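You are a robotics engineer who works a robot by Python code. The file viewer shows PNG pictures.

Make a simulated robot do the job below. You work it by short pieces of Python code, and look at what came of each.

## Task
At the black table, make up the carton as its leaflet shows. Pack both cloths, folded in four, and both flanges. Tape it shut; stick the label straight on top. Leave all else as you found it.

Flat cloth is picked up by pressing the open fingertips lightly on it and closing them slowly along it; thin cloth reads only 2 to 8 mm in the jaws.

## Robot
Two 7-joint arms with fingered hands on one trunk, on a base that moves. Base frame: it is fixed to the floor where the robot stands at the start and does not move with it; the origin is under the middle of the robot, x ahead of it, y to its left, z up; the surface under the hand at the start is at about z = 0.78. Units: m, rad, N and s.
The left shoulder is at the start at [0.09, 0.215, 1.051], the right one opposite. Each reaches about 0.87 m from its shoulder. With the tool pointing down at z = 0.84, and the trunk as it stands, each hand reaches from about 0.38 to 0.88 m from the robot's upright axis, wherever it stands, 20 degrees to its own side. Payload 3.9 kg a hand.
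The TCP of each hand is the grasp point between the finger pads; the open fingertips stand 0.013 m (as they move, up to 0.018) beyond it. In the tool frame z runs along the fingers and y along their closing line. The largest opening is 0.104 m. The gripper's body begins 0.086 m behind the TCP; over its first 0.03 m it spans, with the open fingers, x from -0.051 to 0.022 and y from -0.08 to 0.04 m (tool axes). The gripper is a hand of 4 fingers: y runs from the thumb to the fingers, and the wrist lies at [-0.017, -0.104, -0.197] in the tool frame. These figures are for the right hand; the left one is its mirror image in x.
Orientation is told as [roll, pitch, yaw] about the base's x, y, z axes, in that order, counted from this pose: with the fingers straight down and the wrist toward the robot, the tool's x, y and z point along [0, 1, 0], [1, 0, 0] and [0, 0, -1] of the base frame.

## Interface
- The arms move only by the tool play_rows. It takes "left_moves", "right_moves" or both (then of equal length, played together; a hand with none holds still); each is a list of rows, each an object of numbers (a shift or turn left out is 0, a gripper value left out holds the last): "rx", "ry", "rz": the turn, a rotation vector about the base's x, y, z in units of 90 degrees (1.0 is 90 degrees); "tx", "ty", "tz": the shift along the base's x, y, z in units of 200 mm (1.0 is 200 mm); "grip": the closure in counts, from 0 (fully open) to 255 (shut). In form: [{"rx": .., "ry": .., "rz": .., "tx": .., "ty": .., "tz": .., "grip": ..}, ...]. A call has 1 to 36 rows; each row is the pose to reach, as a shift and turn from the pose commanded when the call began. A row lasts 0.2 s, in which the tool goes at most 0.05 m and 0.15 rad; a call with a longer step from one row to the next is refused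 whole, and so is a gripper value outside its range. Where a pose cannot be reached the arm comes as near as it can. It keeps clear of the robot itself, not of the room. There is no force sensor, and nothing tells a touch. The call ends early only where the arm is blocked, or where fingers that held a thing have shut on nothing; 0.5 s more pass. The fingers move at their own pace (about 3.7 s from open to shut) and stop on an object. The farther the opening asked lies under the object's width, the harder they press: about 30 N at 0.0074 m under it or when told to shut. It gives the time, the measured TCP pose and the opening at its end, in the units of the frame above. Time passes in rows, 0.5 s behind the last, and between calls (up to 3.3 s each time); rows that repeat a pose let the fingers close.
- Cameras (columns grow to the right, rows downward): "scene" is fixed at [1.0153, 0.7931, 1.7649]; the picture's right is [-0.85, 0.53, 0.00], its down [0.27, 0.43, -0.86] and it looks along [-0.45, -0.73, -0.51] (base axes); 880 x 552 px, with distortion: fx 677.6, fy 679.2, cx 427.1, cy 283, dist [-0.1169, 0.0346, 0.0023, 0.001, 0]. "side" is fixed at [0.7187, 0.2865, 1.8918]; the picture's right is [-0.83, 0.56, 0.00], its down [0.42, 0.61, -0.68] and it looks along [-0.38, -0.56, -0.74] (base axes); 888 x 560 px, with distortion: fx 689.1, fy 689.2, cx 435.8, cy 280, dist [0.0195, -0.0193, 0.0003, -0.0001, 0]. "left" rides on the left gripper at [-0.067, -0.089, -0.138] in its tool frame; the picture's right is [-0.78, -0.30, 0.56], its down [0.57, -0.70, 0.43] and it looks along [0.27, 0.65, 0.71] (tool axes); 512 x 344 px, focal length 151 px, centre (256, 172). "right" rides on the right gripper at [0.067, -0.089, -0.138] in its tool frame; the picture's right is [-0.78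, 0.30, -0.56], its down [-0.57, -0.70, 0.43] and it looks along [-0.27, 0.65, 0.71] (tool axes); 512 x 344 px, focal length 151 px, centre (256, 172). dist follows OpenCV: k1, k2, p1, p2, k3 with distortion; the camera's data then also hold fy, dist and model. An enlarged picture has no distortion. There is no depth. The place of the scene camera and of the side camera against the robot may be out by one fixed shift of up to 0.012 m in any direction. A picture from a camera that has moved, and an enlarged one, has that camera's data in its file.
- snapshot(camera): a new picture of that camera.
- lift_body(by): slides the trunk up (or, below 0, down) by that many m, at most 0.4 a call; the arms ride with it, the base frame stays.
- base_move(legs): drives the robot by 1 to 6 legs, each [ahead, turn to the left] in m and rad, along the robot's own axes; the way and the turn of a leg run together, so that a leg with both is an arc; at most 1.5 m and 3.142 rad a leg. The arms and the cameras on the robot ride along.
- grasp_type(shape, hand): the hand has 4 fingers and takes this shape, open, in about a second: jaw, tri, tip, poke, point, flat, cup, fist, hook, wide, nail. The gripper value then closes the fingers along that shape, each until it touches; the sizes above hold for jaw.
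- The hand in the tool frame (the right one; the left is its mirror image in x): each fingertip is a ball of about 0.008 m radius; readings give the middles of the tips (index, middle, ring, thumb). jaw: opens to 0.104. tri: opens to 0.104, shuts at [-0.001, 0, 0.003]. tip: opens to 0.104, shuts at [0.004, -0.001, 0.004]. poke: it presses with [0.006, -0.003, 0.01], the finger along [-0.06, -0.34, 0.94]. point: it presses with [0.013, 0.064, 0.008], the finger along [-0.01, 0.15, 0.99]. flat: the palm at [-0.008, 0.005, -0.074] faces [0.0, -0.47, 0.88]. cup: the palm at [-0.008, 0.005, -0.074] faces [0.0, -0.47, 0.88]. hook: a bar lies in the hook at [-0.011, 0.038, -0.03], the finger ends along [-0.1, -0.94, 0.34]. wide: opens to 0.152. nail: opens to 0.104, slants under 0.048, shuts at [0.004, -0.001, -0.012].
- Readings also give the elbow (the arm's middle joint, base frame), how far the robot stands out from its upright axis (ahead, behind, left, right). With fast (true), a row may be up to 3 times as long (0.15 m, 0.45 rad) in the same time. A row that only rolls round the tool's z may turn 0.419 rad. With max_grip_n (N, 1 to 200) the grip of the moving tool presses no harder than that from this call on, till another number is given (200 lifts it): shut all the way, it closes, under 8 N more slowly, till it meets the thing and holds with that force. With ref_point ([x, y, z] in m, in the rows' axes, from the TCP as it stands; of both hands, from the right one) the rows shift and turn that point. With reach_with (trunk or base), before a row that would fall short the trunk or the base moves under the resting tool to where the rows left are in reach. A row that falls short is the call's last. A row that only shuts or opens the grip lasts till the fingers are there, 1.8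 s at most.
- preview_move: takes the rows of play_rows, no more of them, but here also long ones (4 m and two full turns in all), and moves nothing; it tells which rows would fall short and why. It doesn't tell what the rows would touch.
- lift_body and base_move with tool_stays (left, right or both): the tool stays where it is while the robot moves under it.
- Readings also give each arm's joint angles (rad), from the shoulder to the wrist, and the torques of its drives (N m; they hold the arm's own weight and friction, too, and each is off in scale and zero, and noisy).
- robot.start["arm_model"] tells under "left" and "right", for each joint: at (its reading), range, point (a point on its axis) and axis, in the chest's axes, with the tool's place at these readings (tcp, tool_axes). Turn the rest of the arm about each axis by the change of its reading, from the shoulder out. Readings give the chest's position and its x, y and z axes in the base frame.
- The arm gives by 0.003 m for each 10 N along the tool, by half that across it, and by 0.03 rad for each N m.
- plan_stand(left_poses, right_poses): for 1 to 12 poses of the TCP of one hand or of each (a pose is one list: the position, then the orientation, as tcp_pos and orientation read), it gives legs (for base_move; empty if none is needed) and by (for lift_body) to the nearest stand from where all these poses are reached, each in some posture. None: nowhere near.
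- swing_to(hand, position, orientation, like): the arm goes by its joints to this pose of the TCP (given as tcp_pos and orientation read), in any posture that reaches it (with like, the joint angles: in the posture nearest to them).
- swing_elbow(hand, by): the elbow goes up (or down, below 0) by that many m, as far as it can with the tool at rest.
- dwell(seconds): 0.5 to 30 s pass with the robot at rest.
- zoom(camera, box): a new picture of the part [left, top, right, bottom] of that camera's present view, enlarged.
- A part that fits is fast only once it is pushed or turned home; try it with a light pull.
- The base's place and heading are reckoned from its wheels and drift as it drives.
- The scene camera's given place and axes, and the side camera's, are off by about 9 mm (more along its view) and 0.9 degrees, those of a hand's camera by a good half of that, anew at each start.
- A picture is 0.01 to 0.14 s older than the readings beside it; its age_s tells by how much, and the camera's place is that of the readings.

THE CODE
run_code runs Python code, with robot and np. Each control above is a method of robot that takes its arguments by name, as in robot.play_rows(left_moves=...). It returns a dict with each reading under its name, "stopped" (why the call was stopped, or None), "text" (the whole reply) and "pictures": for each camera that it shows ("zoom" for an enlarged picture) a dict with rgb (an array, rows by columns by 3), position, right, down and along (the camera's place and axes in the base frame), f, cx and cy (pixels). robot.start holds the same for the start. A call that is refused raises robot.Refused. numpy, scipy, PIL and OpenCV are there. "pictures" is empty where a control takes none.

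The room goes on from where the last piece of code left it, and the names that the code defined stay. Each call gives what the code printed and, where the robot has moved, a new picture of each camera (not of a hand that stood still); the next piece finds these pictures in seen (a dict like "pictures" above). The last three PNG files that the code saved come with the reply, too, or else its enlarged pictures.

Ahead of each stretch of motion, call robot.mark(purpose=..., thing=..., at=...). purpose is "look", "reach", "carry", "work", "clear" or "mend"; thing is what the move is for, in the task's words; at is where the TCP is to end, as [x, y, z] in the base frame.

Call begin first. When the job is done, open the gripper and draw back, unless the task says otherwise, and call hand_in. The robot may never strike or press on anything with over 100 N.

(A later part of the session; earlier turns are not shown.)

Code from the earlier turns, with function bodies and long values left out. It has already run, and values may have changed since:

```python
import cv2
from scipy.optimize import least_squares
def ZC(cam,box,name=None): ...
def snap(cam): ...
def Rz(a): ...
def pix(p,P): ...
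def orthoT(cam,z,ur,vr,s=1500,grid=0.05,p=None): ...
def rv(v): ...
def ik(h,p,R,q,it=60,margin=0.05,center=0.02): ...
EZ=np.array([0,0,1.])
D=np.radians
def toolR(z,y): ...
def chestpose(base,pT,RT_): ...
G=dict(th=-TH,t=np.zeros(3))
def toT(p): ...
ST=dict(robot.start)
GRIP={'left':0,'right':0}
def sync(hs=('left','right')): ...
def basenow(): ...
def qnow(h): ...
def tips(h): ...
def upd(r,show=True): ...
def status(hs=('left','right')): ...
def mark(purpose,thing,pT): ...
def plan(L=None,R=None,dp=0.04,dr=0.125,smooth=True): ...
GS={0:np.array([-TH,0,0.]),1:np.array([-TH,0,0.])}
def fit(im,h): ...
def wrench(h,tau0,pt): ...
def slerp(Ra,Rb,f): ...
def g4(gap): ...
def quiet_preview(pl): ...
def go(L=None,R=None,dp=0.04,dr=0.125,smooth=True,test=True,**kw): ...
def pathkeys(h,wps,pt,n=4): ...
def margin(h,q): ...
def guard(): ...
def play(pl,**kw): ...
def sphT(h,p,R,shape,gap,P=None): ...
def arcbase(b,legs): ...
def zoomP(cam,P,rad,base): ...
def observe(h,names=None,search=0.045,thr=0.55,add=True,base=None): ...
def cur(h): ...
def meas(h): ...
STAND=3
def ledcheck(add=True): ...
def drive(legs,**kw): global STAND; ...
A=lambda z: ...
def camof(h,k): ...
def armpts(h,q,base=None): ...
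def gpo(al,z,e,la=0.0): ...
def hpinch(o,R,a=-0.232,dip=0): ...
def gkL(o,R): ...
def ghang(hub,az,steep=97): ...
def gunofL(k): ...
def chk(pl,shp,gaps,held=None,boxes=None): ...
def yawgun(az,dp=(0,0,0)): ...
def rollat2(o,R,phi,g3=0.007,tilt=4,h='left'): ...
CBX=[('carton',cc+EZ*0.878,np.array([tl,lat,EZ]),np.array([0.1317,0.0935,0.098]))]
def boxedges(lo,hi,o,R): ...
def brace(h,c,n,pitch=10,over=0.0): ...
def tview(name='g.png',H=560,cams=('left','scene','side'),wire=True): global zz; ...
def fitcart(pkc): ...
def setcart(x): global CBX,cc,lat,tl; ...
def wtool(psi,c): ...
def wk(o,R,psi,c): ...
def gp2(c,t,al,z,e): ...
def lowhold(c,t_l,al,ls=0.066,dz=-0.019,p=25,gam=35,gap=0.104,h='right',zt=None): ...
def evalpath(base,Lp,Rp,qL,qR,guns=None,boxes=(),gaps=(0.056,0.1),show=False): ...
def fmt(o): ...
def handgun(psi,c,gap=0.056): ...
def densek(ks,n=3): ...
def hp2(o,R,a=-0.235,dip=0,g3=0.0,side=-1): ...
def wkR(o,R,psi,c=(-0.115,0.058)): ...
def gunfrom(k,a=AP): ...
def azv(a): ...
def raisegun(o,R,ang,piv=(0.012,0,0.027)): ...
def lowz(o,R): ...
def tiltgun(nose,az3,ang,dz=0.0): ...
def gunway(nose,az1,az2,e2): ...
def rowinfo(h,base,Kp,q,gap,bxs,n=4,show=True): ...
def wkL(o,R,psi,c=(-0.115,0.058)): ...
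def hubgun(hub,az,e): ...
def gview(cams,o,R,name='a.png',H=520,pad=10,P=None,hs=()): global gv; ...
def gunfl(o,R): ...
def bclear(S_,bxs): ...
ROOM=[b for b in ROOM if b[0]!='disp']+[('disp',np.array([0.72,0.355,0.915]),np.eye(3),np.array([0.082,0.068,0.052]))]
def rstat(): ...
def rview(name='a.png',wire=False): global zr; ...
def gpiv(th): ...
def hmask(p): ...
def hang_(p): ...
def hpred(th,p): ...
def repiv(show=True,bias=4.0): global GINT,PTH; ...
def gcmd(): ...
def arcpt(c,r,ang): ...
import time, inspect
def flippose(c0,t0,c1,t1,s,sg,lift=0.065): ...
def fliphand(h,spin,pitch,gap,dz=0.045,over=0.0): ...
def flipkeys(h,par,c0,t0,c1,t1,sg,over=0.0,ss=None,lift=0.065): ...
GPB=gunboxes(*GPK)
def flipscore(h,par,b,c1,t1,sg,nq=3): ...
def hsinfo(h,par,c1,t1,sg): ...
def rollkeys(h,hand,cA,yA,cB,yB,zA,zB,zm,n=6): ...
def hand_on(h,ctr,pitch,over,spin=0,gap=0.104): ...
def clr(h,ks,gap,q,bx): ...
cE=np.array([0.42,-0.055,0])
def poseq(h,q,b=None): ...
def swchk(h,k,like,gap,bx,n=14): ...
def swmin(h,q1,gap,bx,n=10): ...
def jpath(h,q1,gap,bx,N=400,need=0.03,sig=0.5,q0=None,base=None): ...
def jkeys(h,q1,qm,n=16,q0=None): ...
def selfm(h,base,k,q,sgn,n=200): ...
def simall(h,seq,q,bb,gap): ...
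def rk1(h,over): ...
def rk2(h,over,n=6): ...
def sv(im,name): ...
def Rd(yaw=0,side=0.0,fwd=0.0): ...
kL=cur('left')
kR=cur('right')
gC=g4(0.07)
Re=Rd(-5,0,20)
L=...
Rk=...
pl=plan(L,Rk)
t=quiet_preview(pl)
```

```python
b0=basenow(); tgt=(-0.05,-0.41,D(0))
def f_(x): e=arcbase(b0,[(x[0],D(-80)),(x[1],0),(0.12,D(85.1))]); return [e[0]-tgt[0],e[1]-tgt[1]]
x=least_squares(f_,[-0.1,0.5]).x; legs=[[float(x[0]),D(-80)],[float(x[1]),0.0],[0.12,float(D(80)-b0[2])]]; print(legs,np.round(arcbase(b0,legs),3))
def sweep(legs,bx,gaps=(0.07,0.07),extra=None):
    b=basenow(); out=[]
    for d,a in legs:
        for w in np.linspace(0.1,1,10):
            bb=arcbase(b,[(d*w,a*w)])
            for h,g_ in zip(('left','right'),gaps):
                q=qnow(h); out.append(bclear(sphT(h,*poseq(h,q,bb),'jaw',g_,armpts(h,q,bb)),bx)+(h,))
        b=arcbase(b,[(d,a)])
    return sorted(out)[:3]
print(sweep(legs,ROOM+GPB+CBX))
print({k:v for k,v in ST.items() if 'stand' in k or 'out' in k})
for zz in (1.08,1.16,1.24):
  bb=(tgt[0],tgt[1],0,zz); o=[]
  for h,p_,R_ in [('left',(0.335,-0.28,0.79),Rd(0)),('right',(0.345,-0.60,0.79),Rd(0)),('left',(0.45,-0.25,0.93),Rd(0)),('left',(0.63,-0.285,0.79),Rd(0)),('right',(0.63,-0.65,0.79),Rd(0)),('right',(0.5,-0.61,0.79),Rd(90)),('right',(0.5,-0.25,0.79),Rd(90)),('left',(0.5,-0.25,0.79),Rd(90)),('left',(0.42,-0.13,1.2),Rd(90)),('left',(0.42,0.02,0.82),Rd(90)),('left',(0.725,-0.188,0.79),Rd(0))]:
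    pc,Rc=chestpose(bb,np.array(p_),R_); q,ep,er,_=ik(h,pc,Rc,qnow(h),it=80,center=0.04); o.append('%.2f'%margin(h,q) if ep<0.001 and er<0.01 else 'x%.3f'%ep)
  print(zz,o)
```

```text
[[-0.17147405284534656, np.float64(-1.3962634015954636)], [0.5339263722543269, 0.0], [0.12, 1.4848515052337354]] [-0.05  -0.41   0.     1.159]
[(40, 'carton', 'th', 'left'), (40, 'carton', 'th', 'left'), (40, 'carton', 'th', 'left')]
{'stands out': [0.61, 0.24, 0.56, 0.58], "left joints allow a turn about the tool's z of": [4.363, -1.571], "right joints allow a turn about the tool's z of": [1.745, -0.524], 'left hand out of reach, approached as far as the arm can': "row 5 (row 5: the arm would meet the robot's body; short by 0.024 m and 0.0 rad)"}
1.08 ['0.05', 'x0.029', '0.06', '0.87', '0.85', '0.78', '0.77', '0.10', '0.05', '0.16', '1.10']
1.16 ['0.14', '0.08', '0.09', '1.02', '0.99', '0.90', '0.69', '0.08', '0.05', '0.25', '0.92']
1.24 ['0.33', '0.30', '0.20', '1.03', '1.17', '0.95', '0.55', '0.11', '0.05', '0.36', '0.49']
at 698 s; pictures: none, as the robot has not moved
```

```python
mark('reach','teal cloth',np.array([0.34,-0.6,0.79]))
upd(robot.lift_body(by=0.08)); sync()
drive([[float(a),float(b)] for a,b in legs]); status()
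ledcheck(); observe('left'); observe('right')
```

```text
base [-0.035 -0.402  0.067  1.238]
t 710.0 base [-0.035 -0.402  0.067  1.238]
left tcp [ 0.4876 -0.1789  1.1197] err [0. 0. 0.] mm [0. 0. 0.] gap 0.0711 q [ 0.84  1.55 -0.9   2.5   0.54 -1.18  1.45] tau [10.35, 5.17, 7.56, 2.19, -1.54, 0.49, -0.1]
right tcp [ 0.5336 -0.6382  1.1215] err [0. 0. 0.] mm [0. 0. 0.] gap 0.07 q [ 0.34  1.88 -0.48  2.41  0.62 -0.76  1.42] tau [8.81, 8.77, 9.52, -1.31, -1.07, 0.27, 0.11]
led ['scene none 0', 'side [21.8  7.3] size 59x101']
left lab 0.13 (8,-22) x
right LA 0.64 (20,3) x | LB 0.94 (23,5) | LC 0.31 (-13,9) x | LD 0.88 (19,6)
at 710 s; pictures: scene, right, left, side, 2414_zoom.png, 2415_zoom.png, 2416_zoom.png
```

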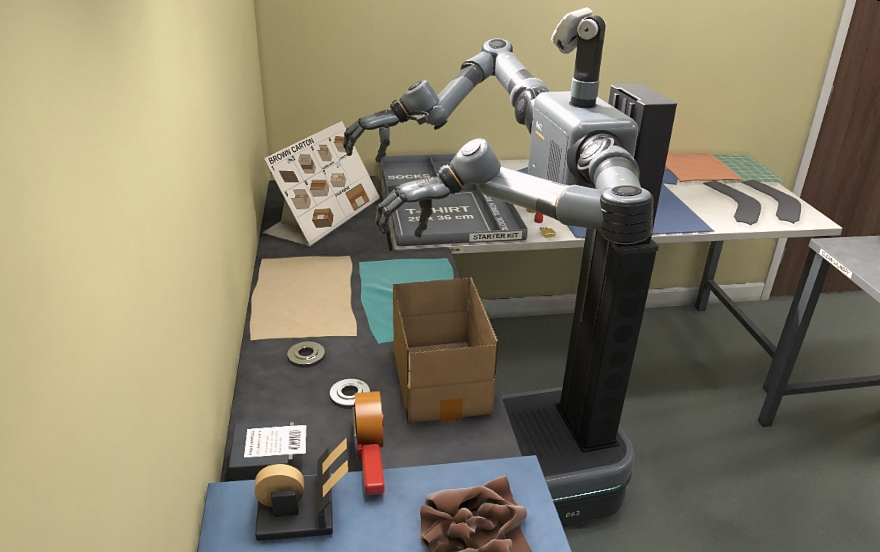

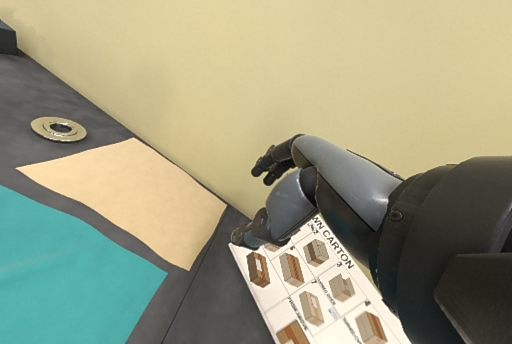

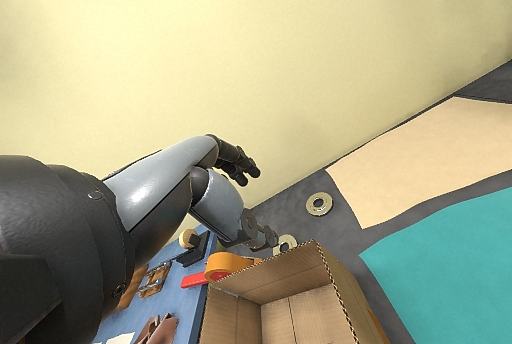

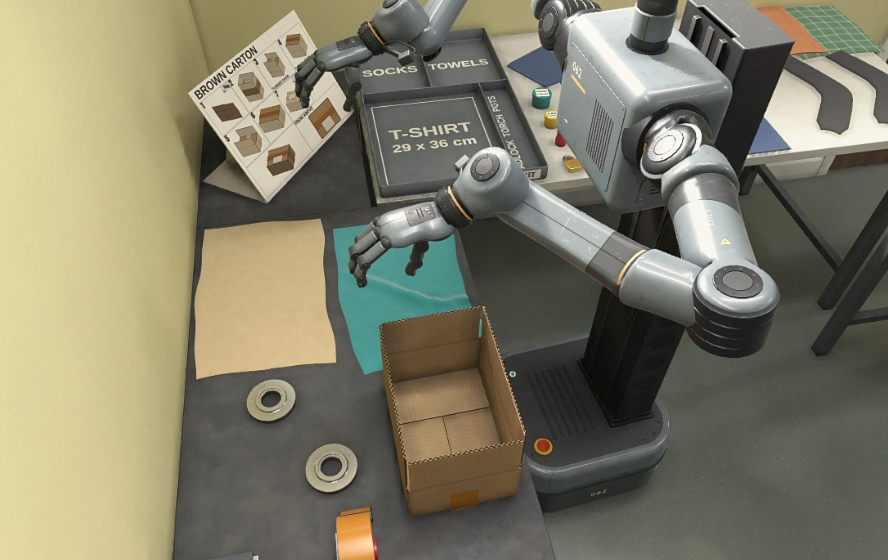

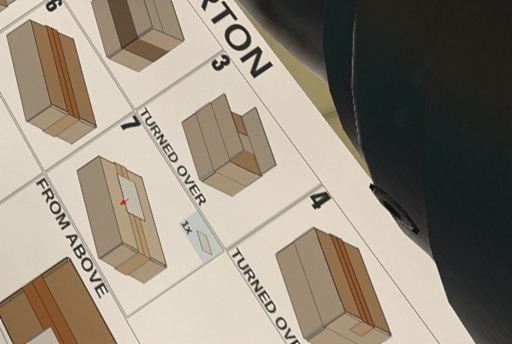

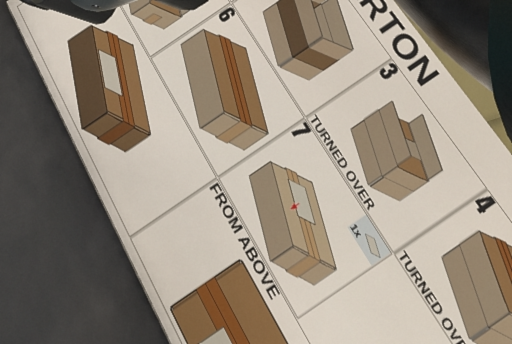

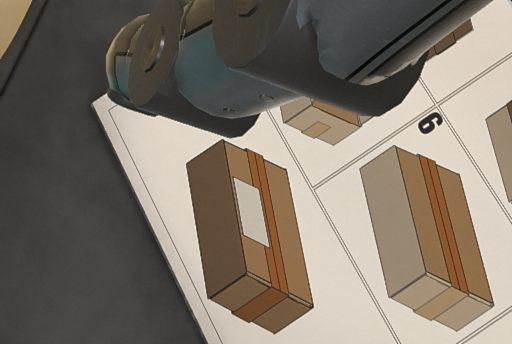

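```python
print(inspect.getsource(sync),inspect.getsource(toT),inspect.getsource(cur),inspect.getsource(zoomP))
def opatch(p,P,half,s=2000):
    g=np.arange(-half,half+1e-9,1/s); V,U=np.meshgrid(P[1]-g,P[0]-g); u,v=pix(p,np.stack([U,V,np.full_like(U,P[2])],-1))
    return cv2.remap(np.asarray(p['rgb']).astype('uint8'),u.astype('float32'),v.astype('float32'),cv2.INTER_CUBIC)
def gimg(im):
    g=cv2.GaussianBlur(im.astype('float32').mean(2),(0,0),2.0); return g
def relocal(pts,half=0.022,search=0.035,apply=True,ref='side',thr=0.85,hands=('left','right')):
    PO=[];PR=[]; bs={h:snap(h) for h in hands}; rb=snap(ref)
    for P in pts:
        P=np.array(P,float); pr=zoomP(ref,P,half+0.01,rb)
        if pr is None: continue
        t=gimg(opatch(pr,P,half))
        for h in hands:
            ph=zoomP(h,P,half+search,bs[h])
            if ph is None: continue
            m=cv2.matchTemplate(gimg(opatch(ph,P,half+search)),t,cv2.TM_CCOEFF_NORMED); _,sc,_,loc=cv2.minMaxLoc(m)
            d=np.array([search-loc[1]/2000,search-loc[0]/2000]); print(h,np.round(P[:2],3),'%.2f'%sc,np.round(d*1000,1),'' if sc>thr else 'x')
            if sc>thr: PO.append(P[:2]+d); PR.append(P[:2])
    PO=np.array(PO); PR=np.array(PR)
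    if len(PO)<2: return None
    c=PO.mean(0); f=lambda x:np.r_[((PO-c)@Rz(x[2])[:2,:2].T+c+x[:2]-PR).ravel(),x[2]*0.05]
    s=least_squares(f,[0,0,0],loss='soft_l1',f_scale=0.002); x=s.x; print('shift',np.round(x[:2]*1000,1),'deg %.2f'%np.degrees(x[2]),'res',np.round(s.fun[:-1]*1000,1))
    if apply: applyG(x,c)
    return x,c
def applyG(x,c):
    c=np.r_[c,0]; G['th']+=x[2]; G['t']=Rz(x[2])@(G['t']-c)+c+np.r_[x[:2],0]; GS[STAND]=np.array([G['th'],G['t'][0],G['t'][1]]); sync()
CPTS=[(0.600,-0.257,0.782),(0.865,-0.269,0.782),(0.865,-0.689,0.782),(0.600,-0.677,0.782),(0.548,-0.218,0.782),(0.574,-0.636,0.782),(0.7249,-0.1882,0.794)]
rl=relocal(CPTS,apply=False)
sv(np.zeros((8,8,3),'uint8'),'a.png')
```

```text
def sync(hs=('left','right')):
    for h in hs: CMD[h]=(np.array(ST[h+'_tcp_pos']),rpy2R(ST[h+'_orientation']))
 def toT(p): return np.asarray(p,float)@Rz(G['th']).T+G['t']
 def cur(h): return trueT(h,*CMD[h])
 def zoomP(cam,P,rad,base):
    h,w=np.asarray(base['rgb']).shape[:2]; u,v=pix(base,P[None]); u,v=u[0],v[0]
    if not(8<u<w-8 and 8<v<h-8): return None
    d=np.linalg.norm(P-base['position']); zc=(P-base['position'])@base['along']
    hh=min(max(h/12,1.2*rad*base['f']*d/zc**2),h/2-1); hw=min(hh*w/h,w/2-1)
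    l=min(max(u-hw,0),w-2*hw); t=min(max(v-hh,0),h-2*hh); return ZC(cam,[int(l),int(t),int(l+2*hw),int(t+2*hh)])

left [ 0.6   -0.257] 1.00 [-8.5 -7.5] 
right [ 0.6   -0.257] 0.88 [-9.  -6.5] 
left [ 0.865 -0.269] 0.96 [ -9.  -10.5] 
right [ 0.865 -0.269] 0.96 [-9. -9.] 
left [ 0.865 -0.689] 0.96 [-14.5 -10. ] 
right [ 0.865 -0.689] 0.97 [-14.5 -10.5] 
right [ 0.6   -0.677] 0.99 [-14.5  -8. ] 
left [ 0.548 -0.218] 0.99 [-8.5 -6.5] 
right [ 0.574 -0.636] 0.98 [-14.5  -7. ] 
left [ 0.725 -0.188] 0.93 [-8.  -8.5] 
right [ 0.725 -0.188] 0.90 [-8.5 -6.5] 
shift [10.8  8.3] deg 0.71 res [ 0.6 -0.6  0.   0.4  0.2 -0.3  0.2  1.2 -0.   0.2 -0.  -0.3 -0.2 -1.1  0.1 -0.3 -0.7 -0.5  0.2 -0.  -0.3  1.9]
at 710 s; pictures: a.png
```

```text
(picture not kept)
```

```python
applyG(*rl); status()
sv(np.hstack([orthoT(c_,0.782,(0.26,0.62),(-0.68,-0.16),1800,p=snap(c_)) for c_ in ('left','right')]),'a.png')
```

```text
t 710.0 base [-0.024 -0.403  0.08   1.238]
left tcp [ 0.4956 -0.1733  1.1197] err [0. 0. 0.] mm [0. 0. 0.] gap 0.0711 q [ 0.84  1.55 -0.9   2.5   0.54 -1.18  1.45] tau [10.35, 5.17, 7.56, 2.19, -1.54, 0.49, -0.1]
right tcp [ 0.5473 -0.632   1.1215] err [0. 0. 0.] mm [0. 0. 0.] gap 0.07 q [ 0.34  1.88 -0.48  2.41  0.62 -0.76  1.42] tau [8.81, 8.77, 9.52, -1.31, -1.07, 0.27, 0.11]
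at 710 s; pictures: a.png
```

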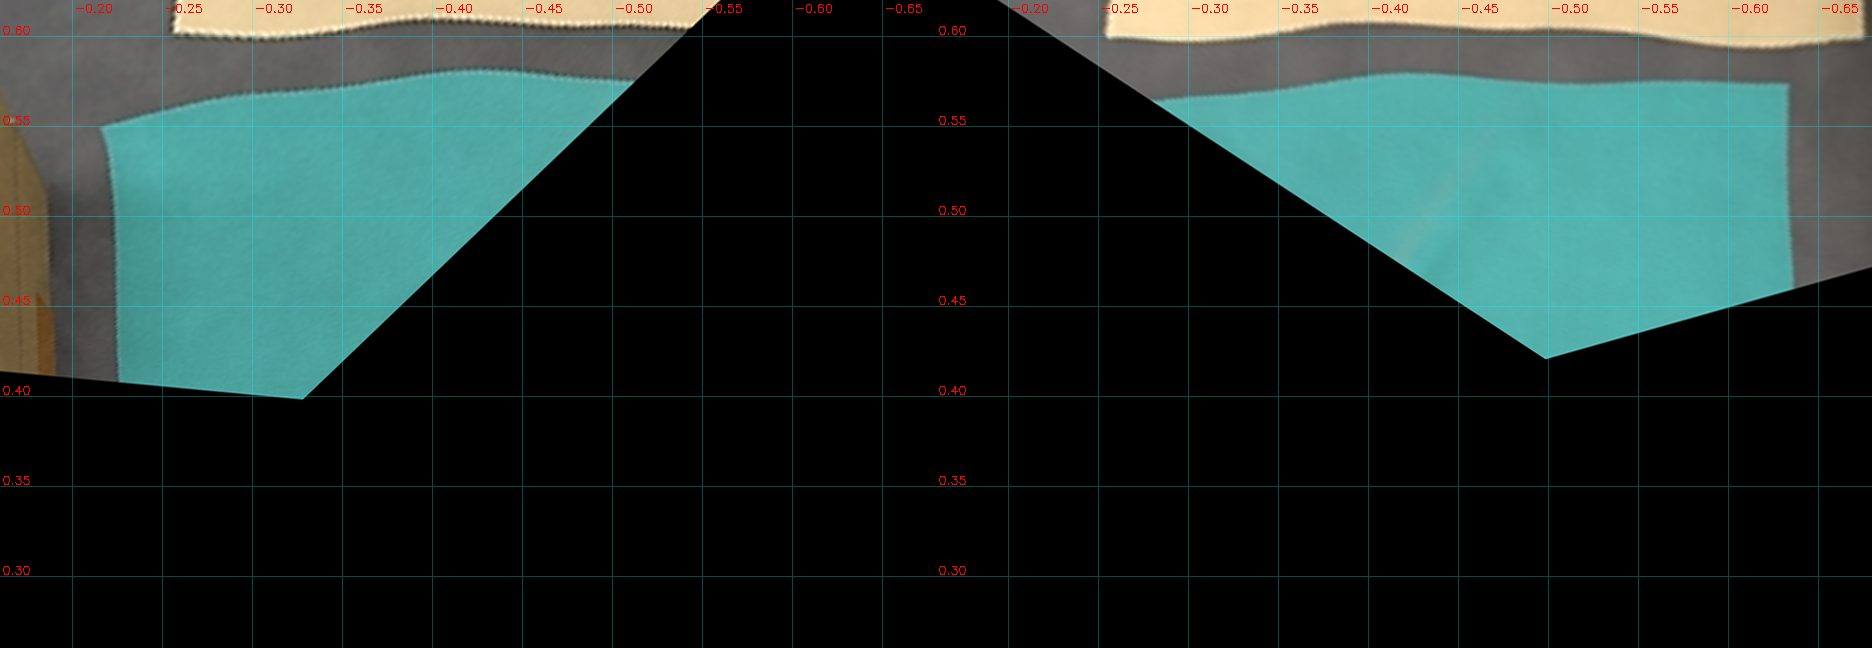

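```python
def tiptool(h): p,R=meas(h); return (tips(h)-p)@R
print(np.round(tiptool('right'),4))
gP=g4(0.04)
L=pathkeys('left',[(np.array([0.43,-0.27,1.06]),Rd(0,-3,12),gP),(np.array([0.345,-0.275,0.93]),Rd(-3,-3,3),gP),(np.array([0.33,-0.272,0.835]),Rd(-5,0,0),gP)],np.zeros(3))
Rk=pathkeys('right',[(np.array([0.46,-0.61,1.04]),Rd(0,0,12),gP),(np.array([0.36,-0.595,0.93]),Rd(3,0,3),gP),(np.array([0.337,-0.59,0.835]),Rd(5,0,0),gP)],np.zeros(3))
pl=plan(L,Rk)
for h in pl: clr(h,pl[h],0.05,qnow(h),ROOM+CBX)
t=quiet_preview(pl); print(t[:200])
if t.startswith('every'):
    mark('reach','teal cloth',Rk[-1][0]); play(pl); status(); print(np.round(tiptool('right'),4),np.round(tiptool('left'),4))
    sv(np.hstack([orthoT('left',0.782,(0.26,0.42),(-0.42,-0.18),3500,0.02,p=snap('left')),orthoT('right',0.782,(0.26,0.42),(-0.68,-0.44),3500,0.02,p=snap('right'))]),'a.png')
```

```text
[[ 0.0112  0.0421  0.0043]
 [-0.0114  0.0431  0.0036]
 [-0.0335  0.0432 -0.0003]
 [ 0.0004 -0.0425  0.0032]]
left ik 0.000 m 0.05 [(39, 'carton', 'f2', 10), (43, 'table', 'f1', 10), (301, 'blue', 'arm', 0)] [ 0.4  0.9 -0.4  2.5  0.3 -1.6  0.9] [-0.5  0.2 -0.7  2.3 -0.4 -1.2  0.4]
right ik 0.040 m 0.05 [(43, 'table', 'f1', 10), (63, 'white', 'f2', 10), (106, 'leaf', 'f2', 4)] [ 0.3  1.9 -0.5  2.4  0.6 -0.8  1.4] [-1.1  2.5  0.1  2.4 -0.3 -0.8  2.6]
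right hand would fall short: row 4, 5, 6, 7, 8, 9, 10, 11 (row 4: joint 1, 4 at its end (1 is at the shoulder); short by 0.012 m and 0.017 rad; another posture of the arm reaches the last pose; with r
at 710 s; pictures: scene, side
```

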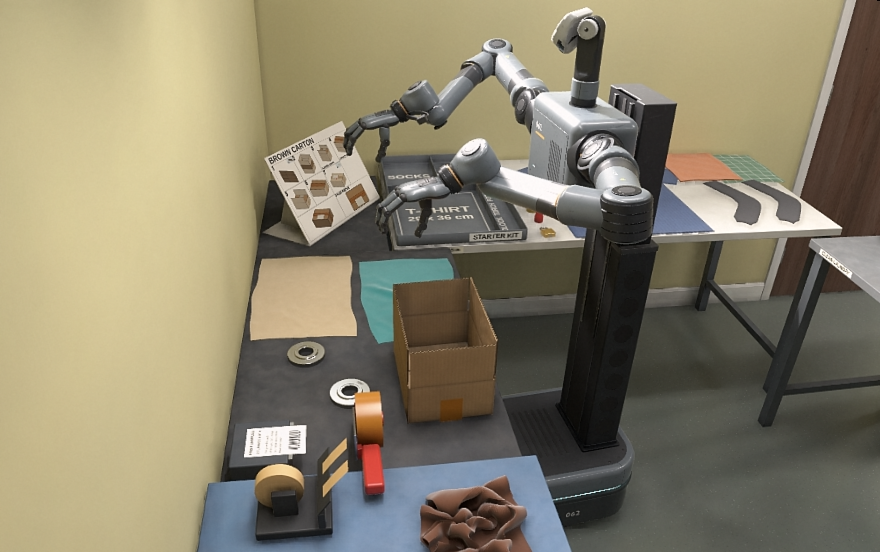

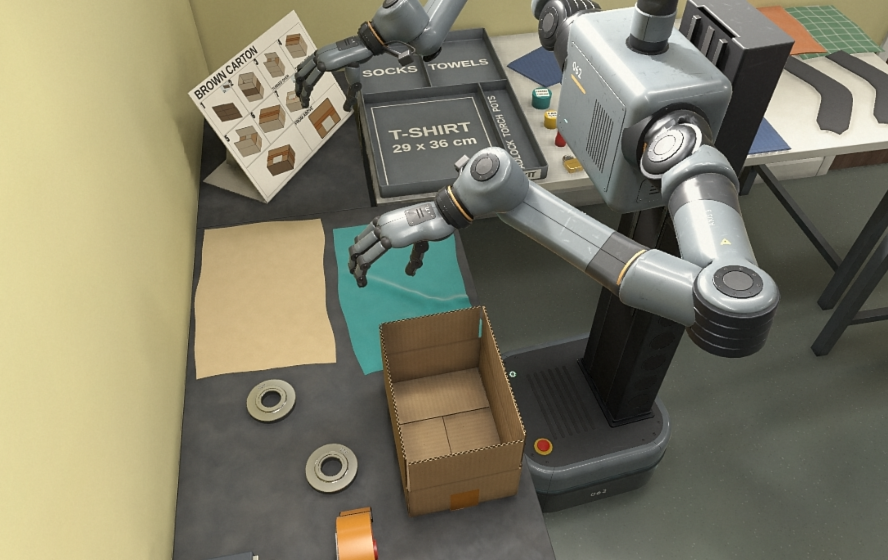

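```python
e0=armpts('right',qnow('right'))[3][2]; print(e0,armpts('left',qnow('left'))[3][2])
mark('reach','teal cloth',np.array([0.337,-0.59,0.835]))
upd(robot.swing_elbow(hand='right',by=-0.17)); status()
L=pathkeys('left',[(np.array([0.48,-0.27,1.05]),Rd(0,-3,15),gP),(np.array([0.42,-0.285,0.91]),Rd(-3,-3,6),gP),(np.array([0.33,-0.272,0.835]),Rd(-5,0,0),gP)],np.zeros(3))
Rk=pathkeys('right',[(np.array([0.51,-0.61,1.02]),Rd(0,0,15),gP),(np.array([0.43,-0.595,0.90]),Rd(3,0,6),gP),(np.array([0.337,-0.59,0.835]),Rd(5,0,0),gP)],np.zeros(3))
pl=plan(L,Rk)
for h in pl: clr(h,pl[h],0.05,qnow(h),ROOM+CBX)
t=quiet_preview(pl); print(t[:200])
def cornerview():
    sv(np.hstack([orthoT('left',0.782,(0.26,0.42),(-0.42,-0.18),3500,0.02,p=snap('left')),orthoT('right',0.782,(0.26,0.42),(-0.68,-0.44),3500,0.02,p=snap('right'))]),'a.png')
if t.startswith('every'):
    play(pl); status(); print(np.round(tiptool('right'),4),np.round(tiptool('left'),4)); cornerview()
```

```text
1.3230762488937942 1.2638676792072145
t 711.6 base [-0.025 -0.403  0.08   1.239]
left tcp [ 0.4955 -0.173   1.1197] err [-0.1  0.3 -0. ] mm [0. 0. 0.] gap 0.0711 q [ 0.83  1.55 -0.9   2.5   0.54 -1.18  1.45] tau [9.46, 4.84, 7.42, 2.85, -1.67, 0.54, -0.22]
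right tcp [ 0.5474 -0.6326  1.1236] err [-0.6  0.2 -0. ] mm [0.1 0.3 0.1] gap 0.07 q [ 0.13  1.28 -0.1   2.39  0.61 -1.16  0.94] tau [10.19, 8.65, 9.0, 1.92, -1.3, 0.63, 0.12]
left ik 0.000 m 0.05 [(39, 'carton', 'f2', 11), (43, 'table', 'f1', 11), (300, 'blue', 'arm', 6)] [ 0.5  1.1 -0.5  2.5  0.4 -1.5  1.1] [ 0.1  1.  -1.2  2.4 -0.2 -1.2  1.3]
right ik 0.000 m 0.08 [(43, 'table', 'f1', 11), (63, 'white', 'f2', 10), (103, 'leaf', 'f2', 3)] [ 0.1  1.3 -0.2  2.4  0.6 -1.2  1. ] [-0.4  1.1 -0.7  2.4 -0.2 -1.   1.2]
every row is in reach
left fingertips at the last pose, as now bent (base frame): [[0.218, -0.406, 0.827], [0.229, -0.387, 0.828], [0.239, -0.368, 0.831], [0.148, -0.356, 0.829]]
right fingertips at t
t 714.5 base [-0.025 -0.403  0.08   1.238]
left tcp [ 0.3288 -0.2718  0.8342] err [-0.2  0.4 -0.1] mm [ 0.1 -0.2  0.2] gap 0.0388 q [ 0.52  1.13 -1.54  2.38 -0.12 -1.23  1.6 ] tau [8.23, 3.45, 4.01, 8.7, -1.53, 0.33, -0.27]
right tcp [ 0.3372 -0.5899  0.8346] err [ 0.1  0.1 -0.4] mm [-0.1 -0.   0. ] gap 0.0406 q [-0.41  1.11 -0.67  2.43 -0.18 -1.02  1.2 ] tau [2.25, 5.28, 4.85, 6.69, -1.24, 0.33, 0.08]
[[ 0.0095  0.0277  0.0043]
 [-0.0113  0.0281  0.0042]
 [-0.032   0.028   0.0004]
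 [ 0.0006 -0.0282  0.0018]] [[-0.0083  0.0269  0.0038]
 [ 0.0107  0.0284  0.004 ]
 [ 0.0319  0.028   0.0012]
 [-0.0002 -0.0279  0.0027]]
at 715 s; pictures: scene, right, left, side, a.png
```

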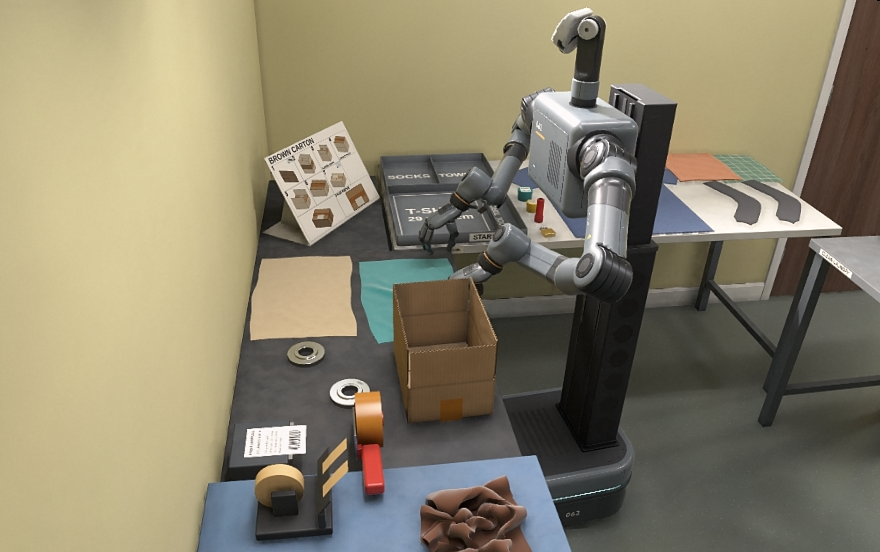

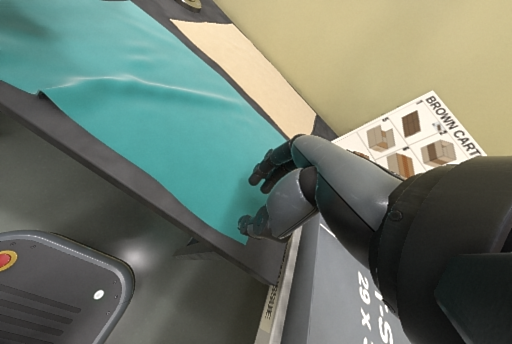

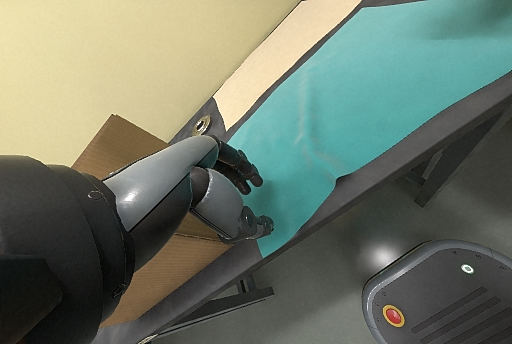

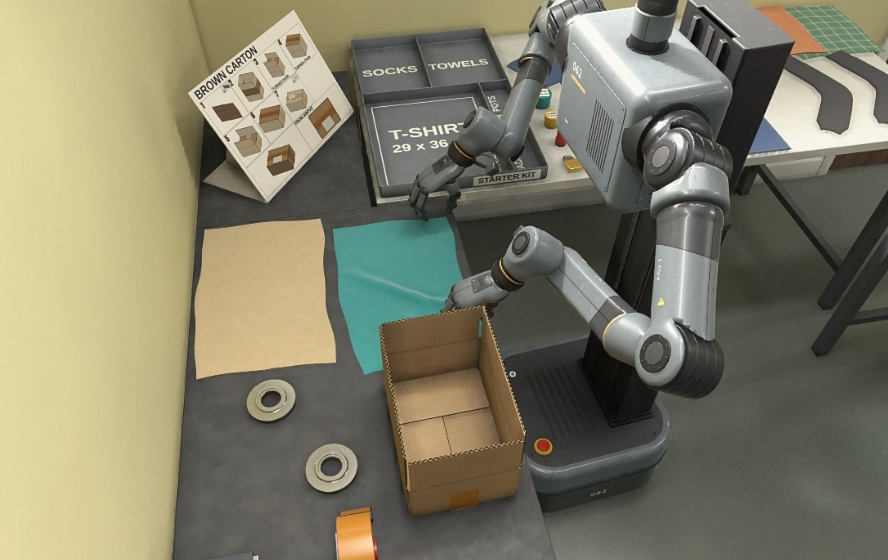

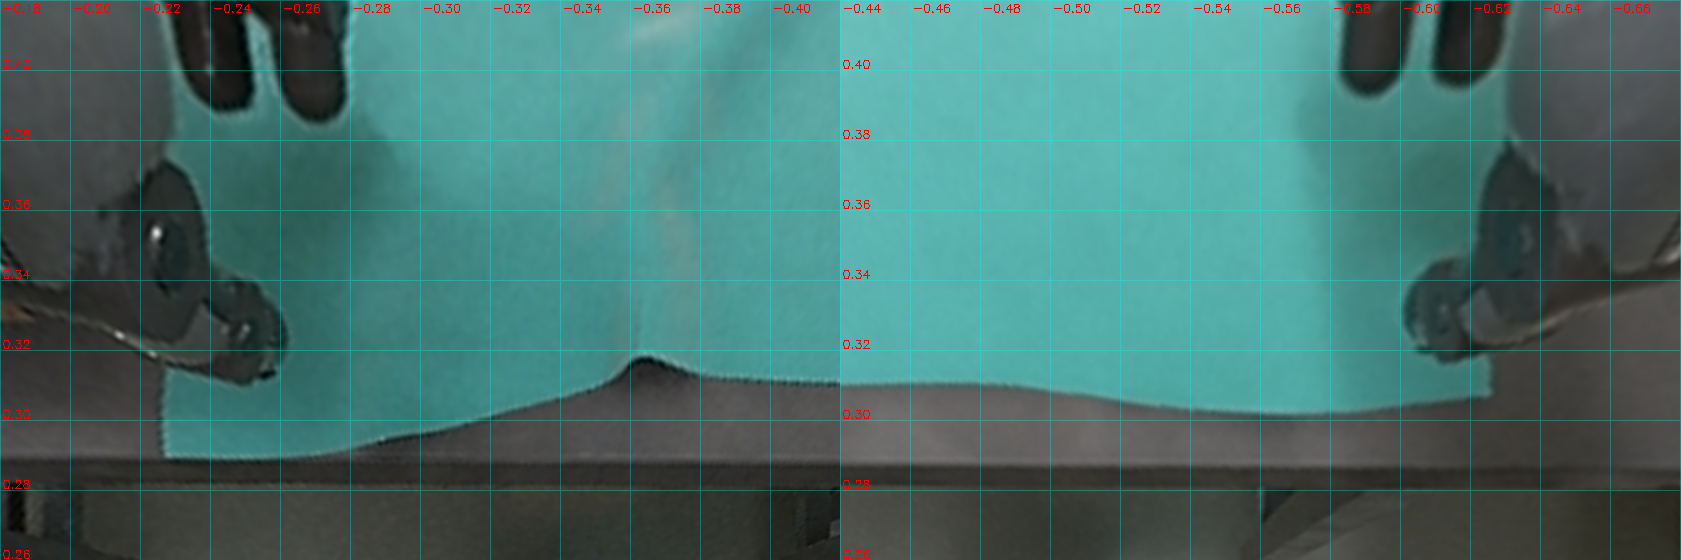

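```python
def tau(h): return np.array(ST[h+'_joint torques'])
def forces(T0):
    for h in T0: print(h,'F',np.round(wrench(h,T0[h],meas(h)[0]),1),'err',np.round((meas(h)[0]-cur(h)[0])*1000,1),'z %.4f gap %.4f'%(meas(h)[0][2],ST[h+'_finger_gap']))
PL=np.array([0.323,-0.262,0.7915]); PR_=np.array([0.333,-0.592,0.7915]); RL=Rd(-3,0,2); RR=Rd(2,0,2)
T0={h:tau(h) for h in ('left','right')}
go([(PL+EZ*0.012,RL),(PL,RL)],[(PR_+EZ*0.012,RR),(PR_,RR)],0.012); forces(T0)
def pinchview(hs=('left','right'),name='a.png'):
    ims=[]
    for h in hs:
        z=ZC(h,[190,120,350,260] if h=='left' else [162,120,322,260]); ims.append(fit(A(z),620))
    sv(np.hstack(ims),name)
pinchview()
```

```text
left F [-0.7  0.2 -5. ] err [-0.6 -0.1  2.1] z 0.7935 gap 0.0388
right F [-1.1 -0.3 -4.9] err [-0.5  0.6  2.5] z 0.7940 gap 0.0406
at 716 s; pictures: scene, right, left, side, a.png
```

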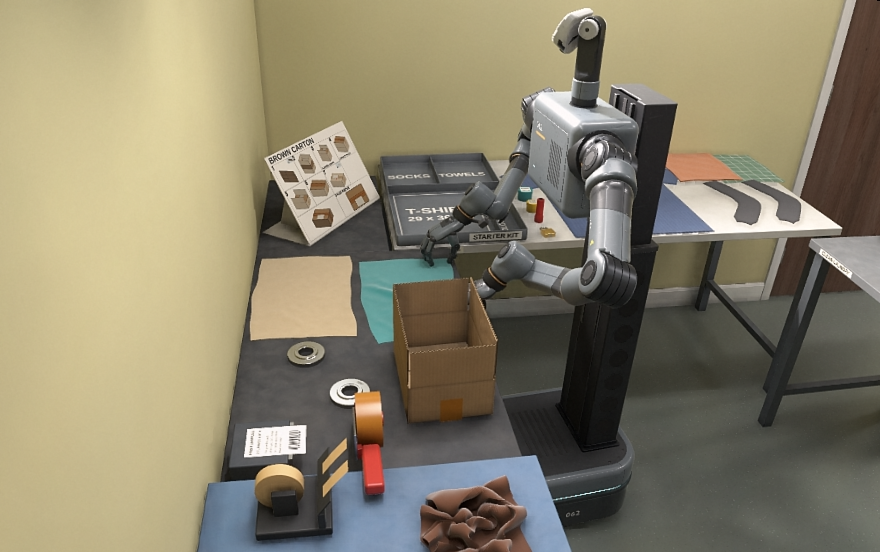

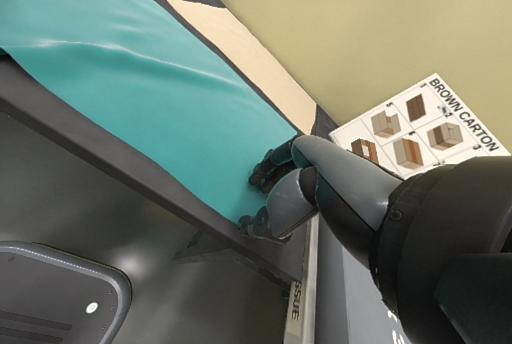

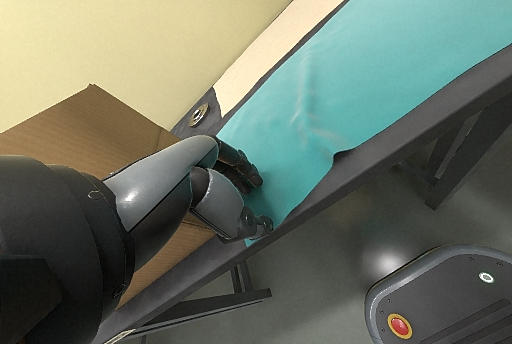

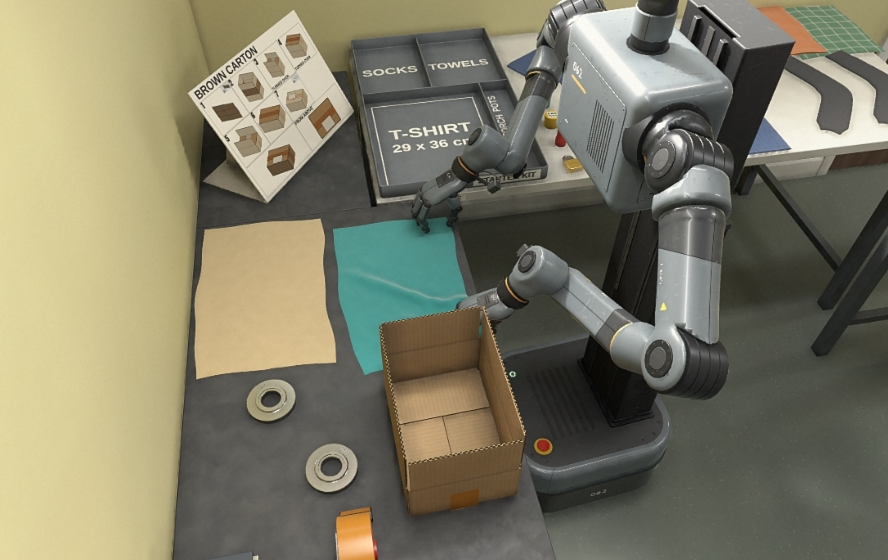

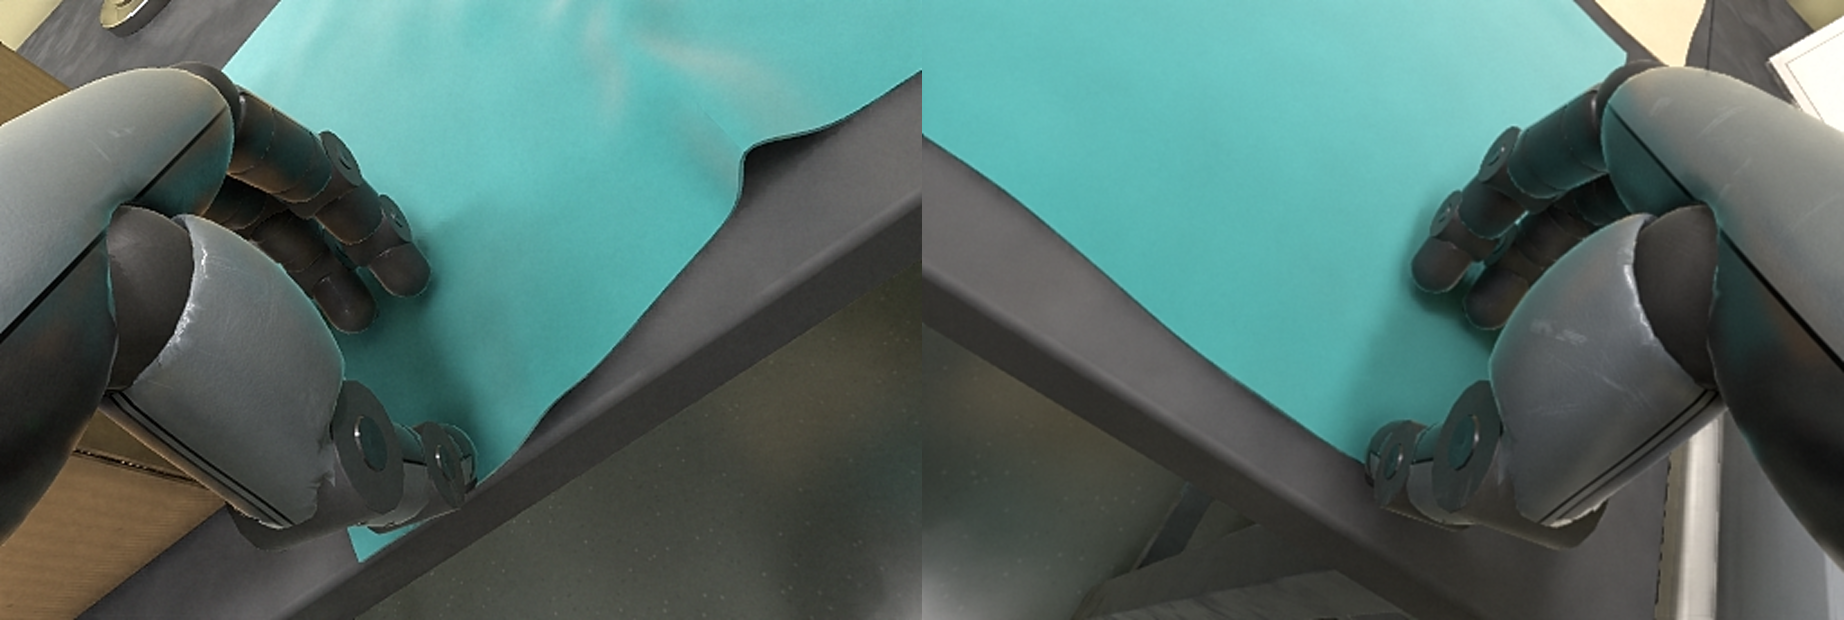

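```python
def closeon(hs,n=10,g=255):
    kw={h+'_moves':[{'grip':float(round(GRIP[h]+(g-GRIP[h])*min(1,(i+1)/n)))} for i in range(n+1)] for h in hs}
    guard(); r=upd(robot.play_rows(**kw))
    for h in hs: GRIP[h]=g
    print('stopped',r['stopped']); return r
mark('work','pinch the teal cloth',PR_)
r=closeon(('left','right')); forces(T0); pinchview()
```

```text
STOPPED: stopped in row 6 (left hand): the held thing left the tool; the commanded pose is now the measured one
stopped stopped in row 6 (left hand): the held thing left the tool; the commanded pose is now the measured one
left F [-1.7  0.6 -1.8] err [-0.1 -0.3  2.7] z 0.7941 gap 0.0150
right F [-1.2 -0.1 -1.2] err [-0.4  0.4  1. ] z 0.7925 gap 0.0088
at 720 s; pictures: scene, right, left, side, a.png
```

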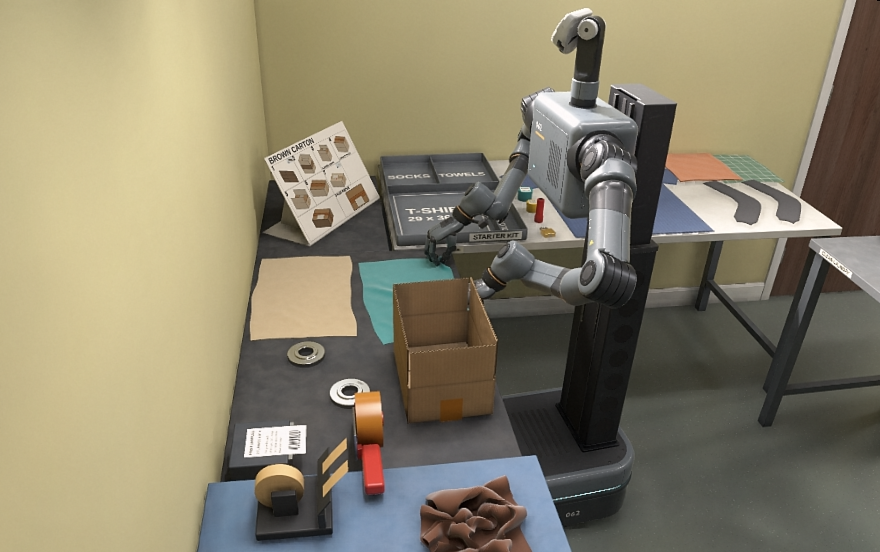

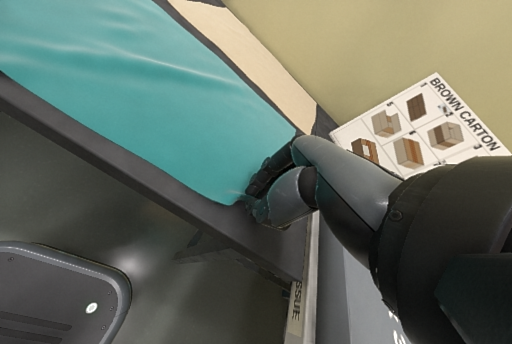

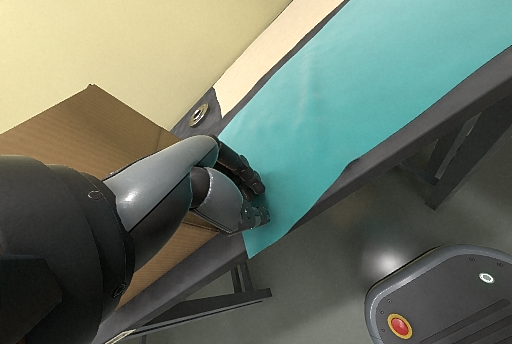

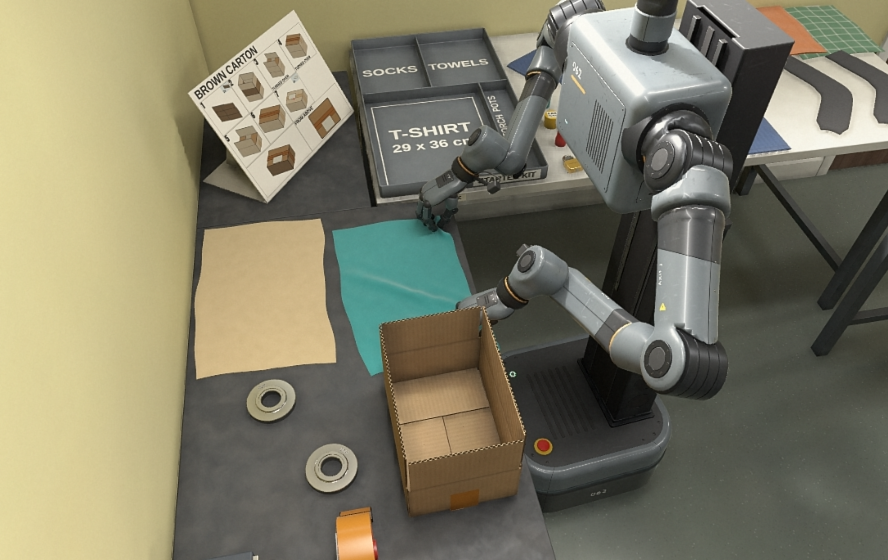

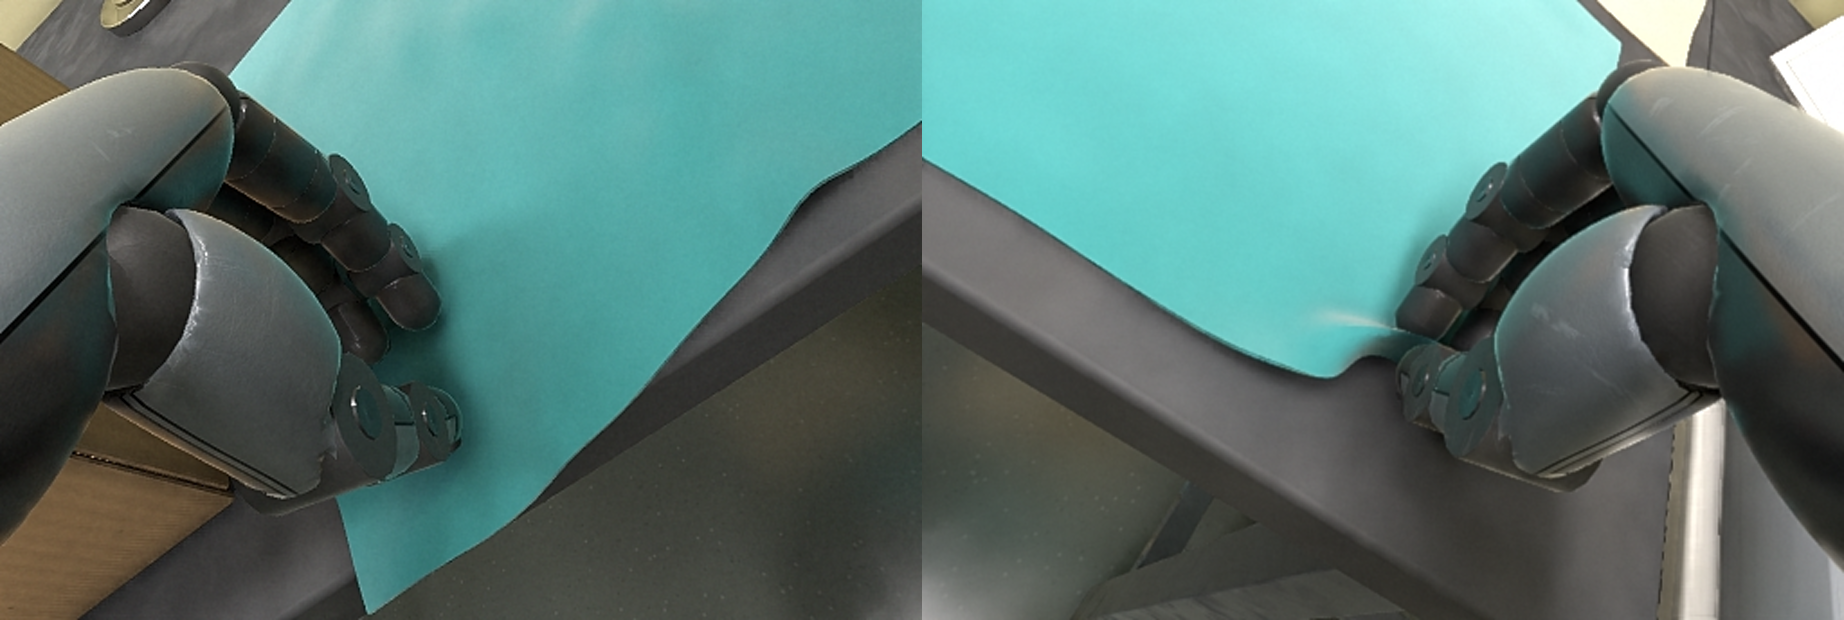

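```python
sync(); GRIP['left']=g4(0.015); GRIP['right']=g4(0.0088)
kL=cur('left'); kR=cur('right'); mark('mend','pinch the teal cloth',PL)
kl1=(kL[0]-EZ*0.0012,kL[1]); kr1=(kR[0]-EZ*0.001,kR[1],255)
pl={'left':[kl1+(g_,) for g_ in np.linspace(g4(0.02),gP,5)]+[kl1+(gP,)],'right':[kr1]*6}
try: play(pl)
except RuntimeError as e: print(e)
forces(T0); print(np.round(tips('left'),4),np.round(tips('right'),4)); pinchview()
```

```text
left F [ 0.5 -0.6 -6. ] err [0.1 0.1 1. ] z 0.7938 gap 0.0409
right F [-1.6  0.5 -4.4] err [0.2 0.1 1.2] z 0.7927 gap 0.0032
[[ 0.35   -0.2729  0.791 ]
 [ 0.3506 -0.2535  0.7909]
 [ 0.3531 -0.232   0.7949]
 [ 0.2915 -0.2606  0.7902]] [[ 0.3404 -0.5837  0.7893]
 [ 0.3434 -0.6024  0.7894]
 [ 0.3389 -0.6218  0.7914]
 [ 0.3286 -0.5932  0.7929]]
at 722 s; pictures: scene, right, left, side, a.png
```

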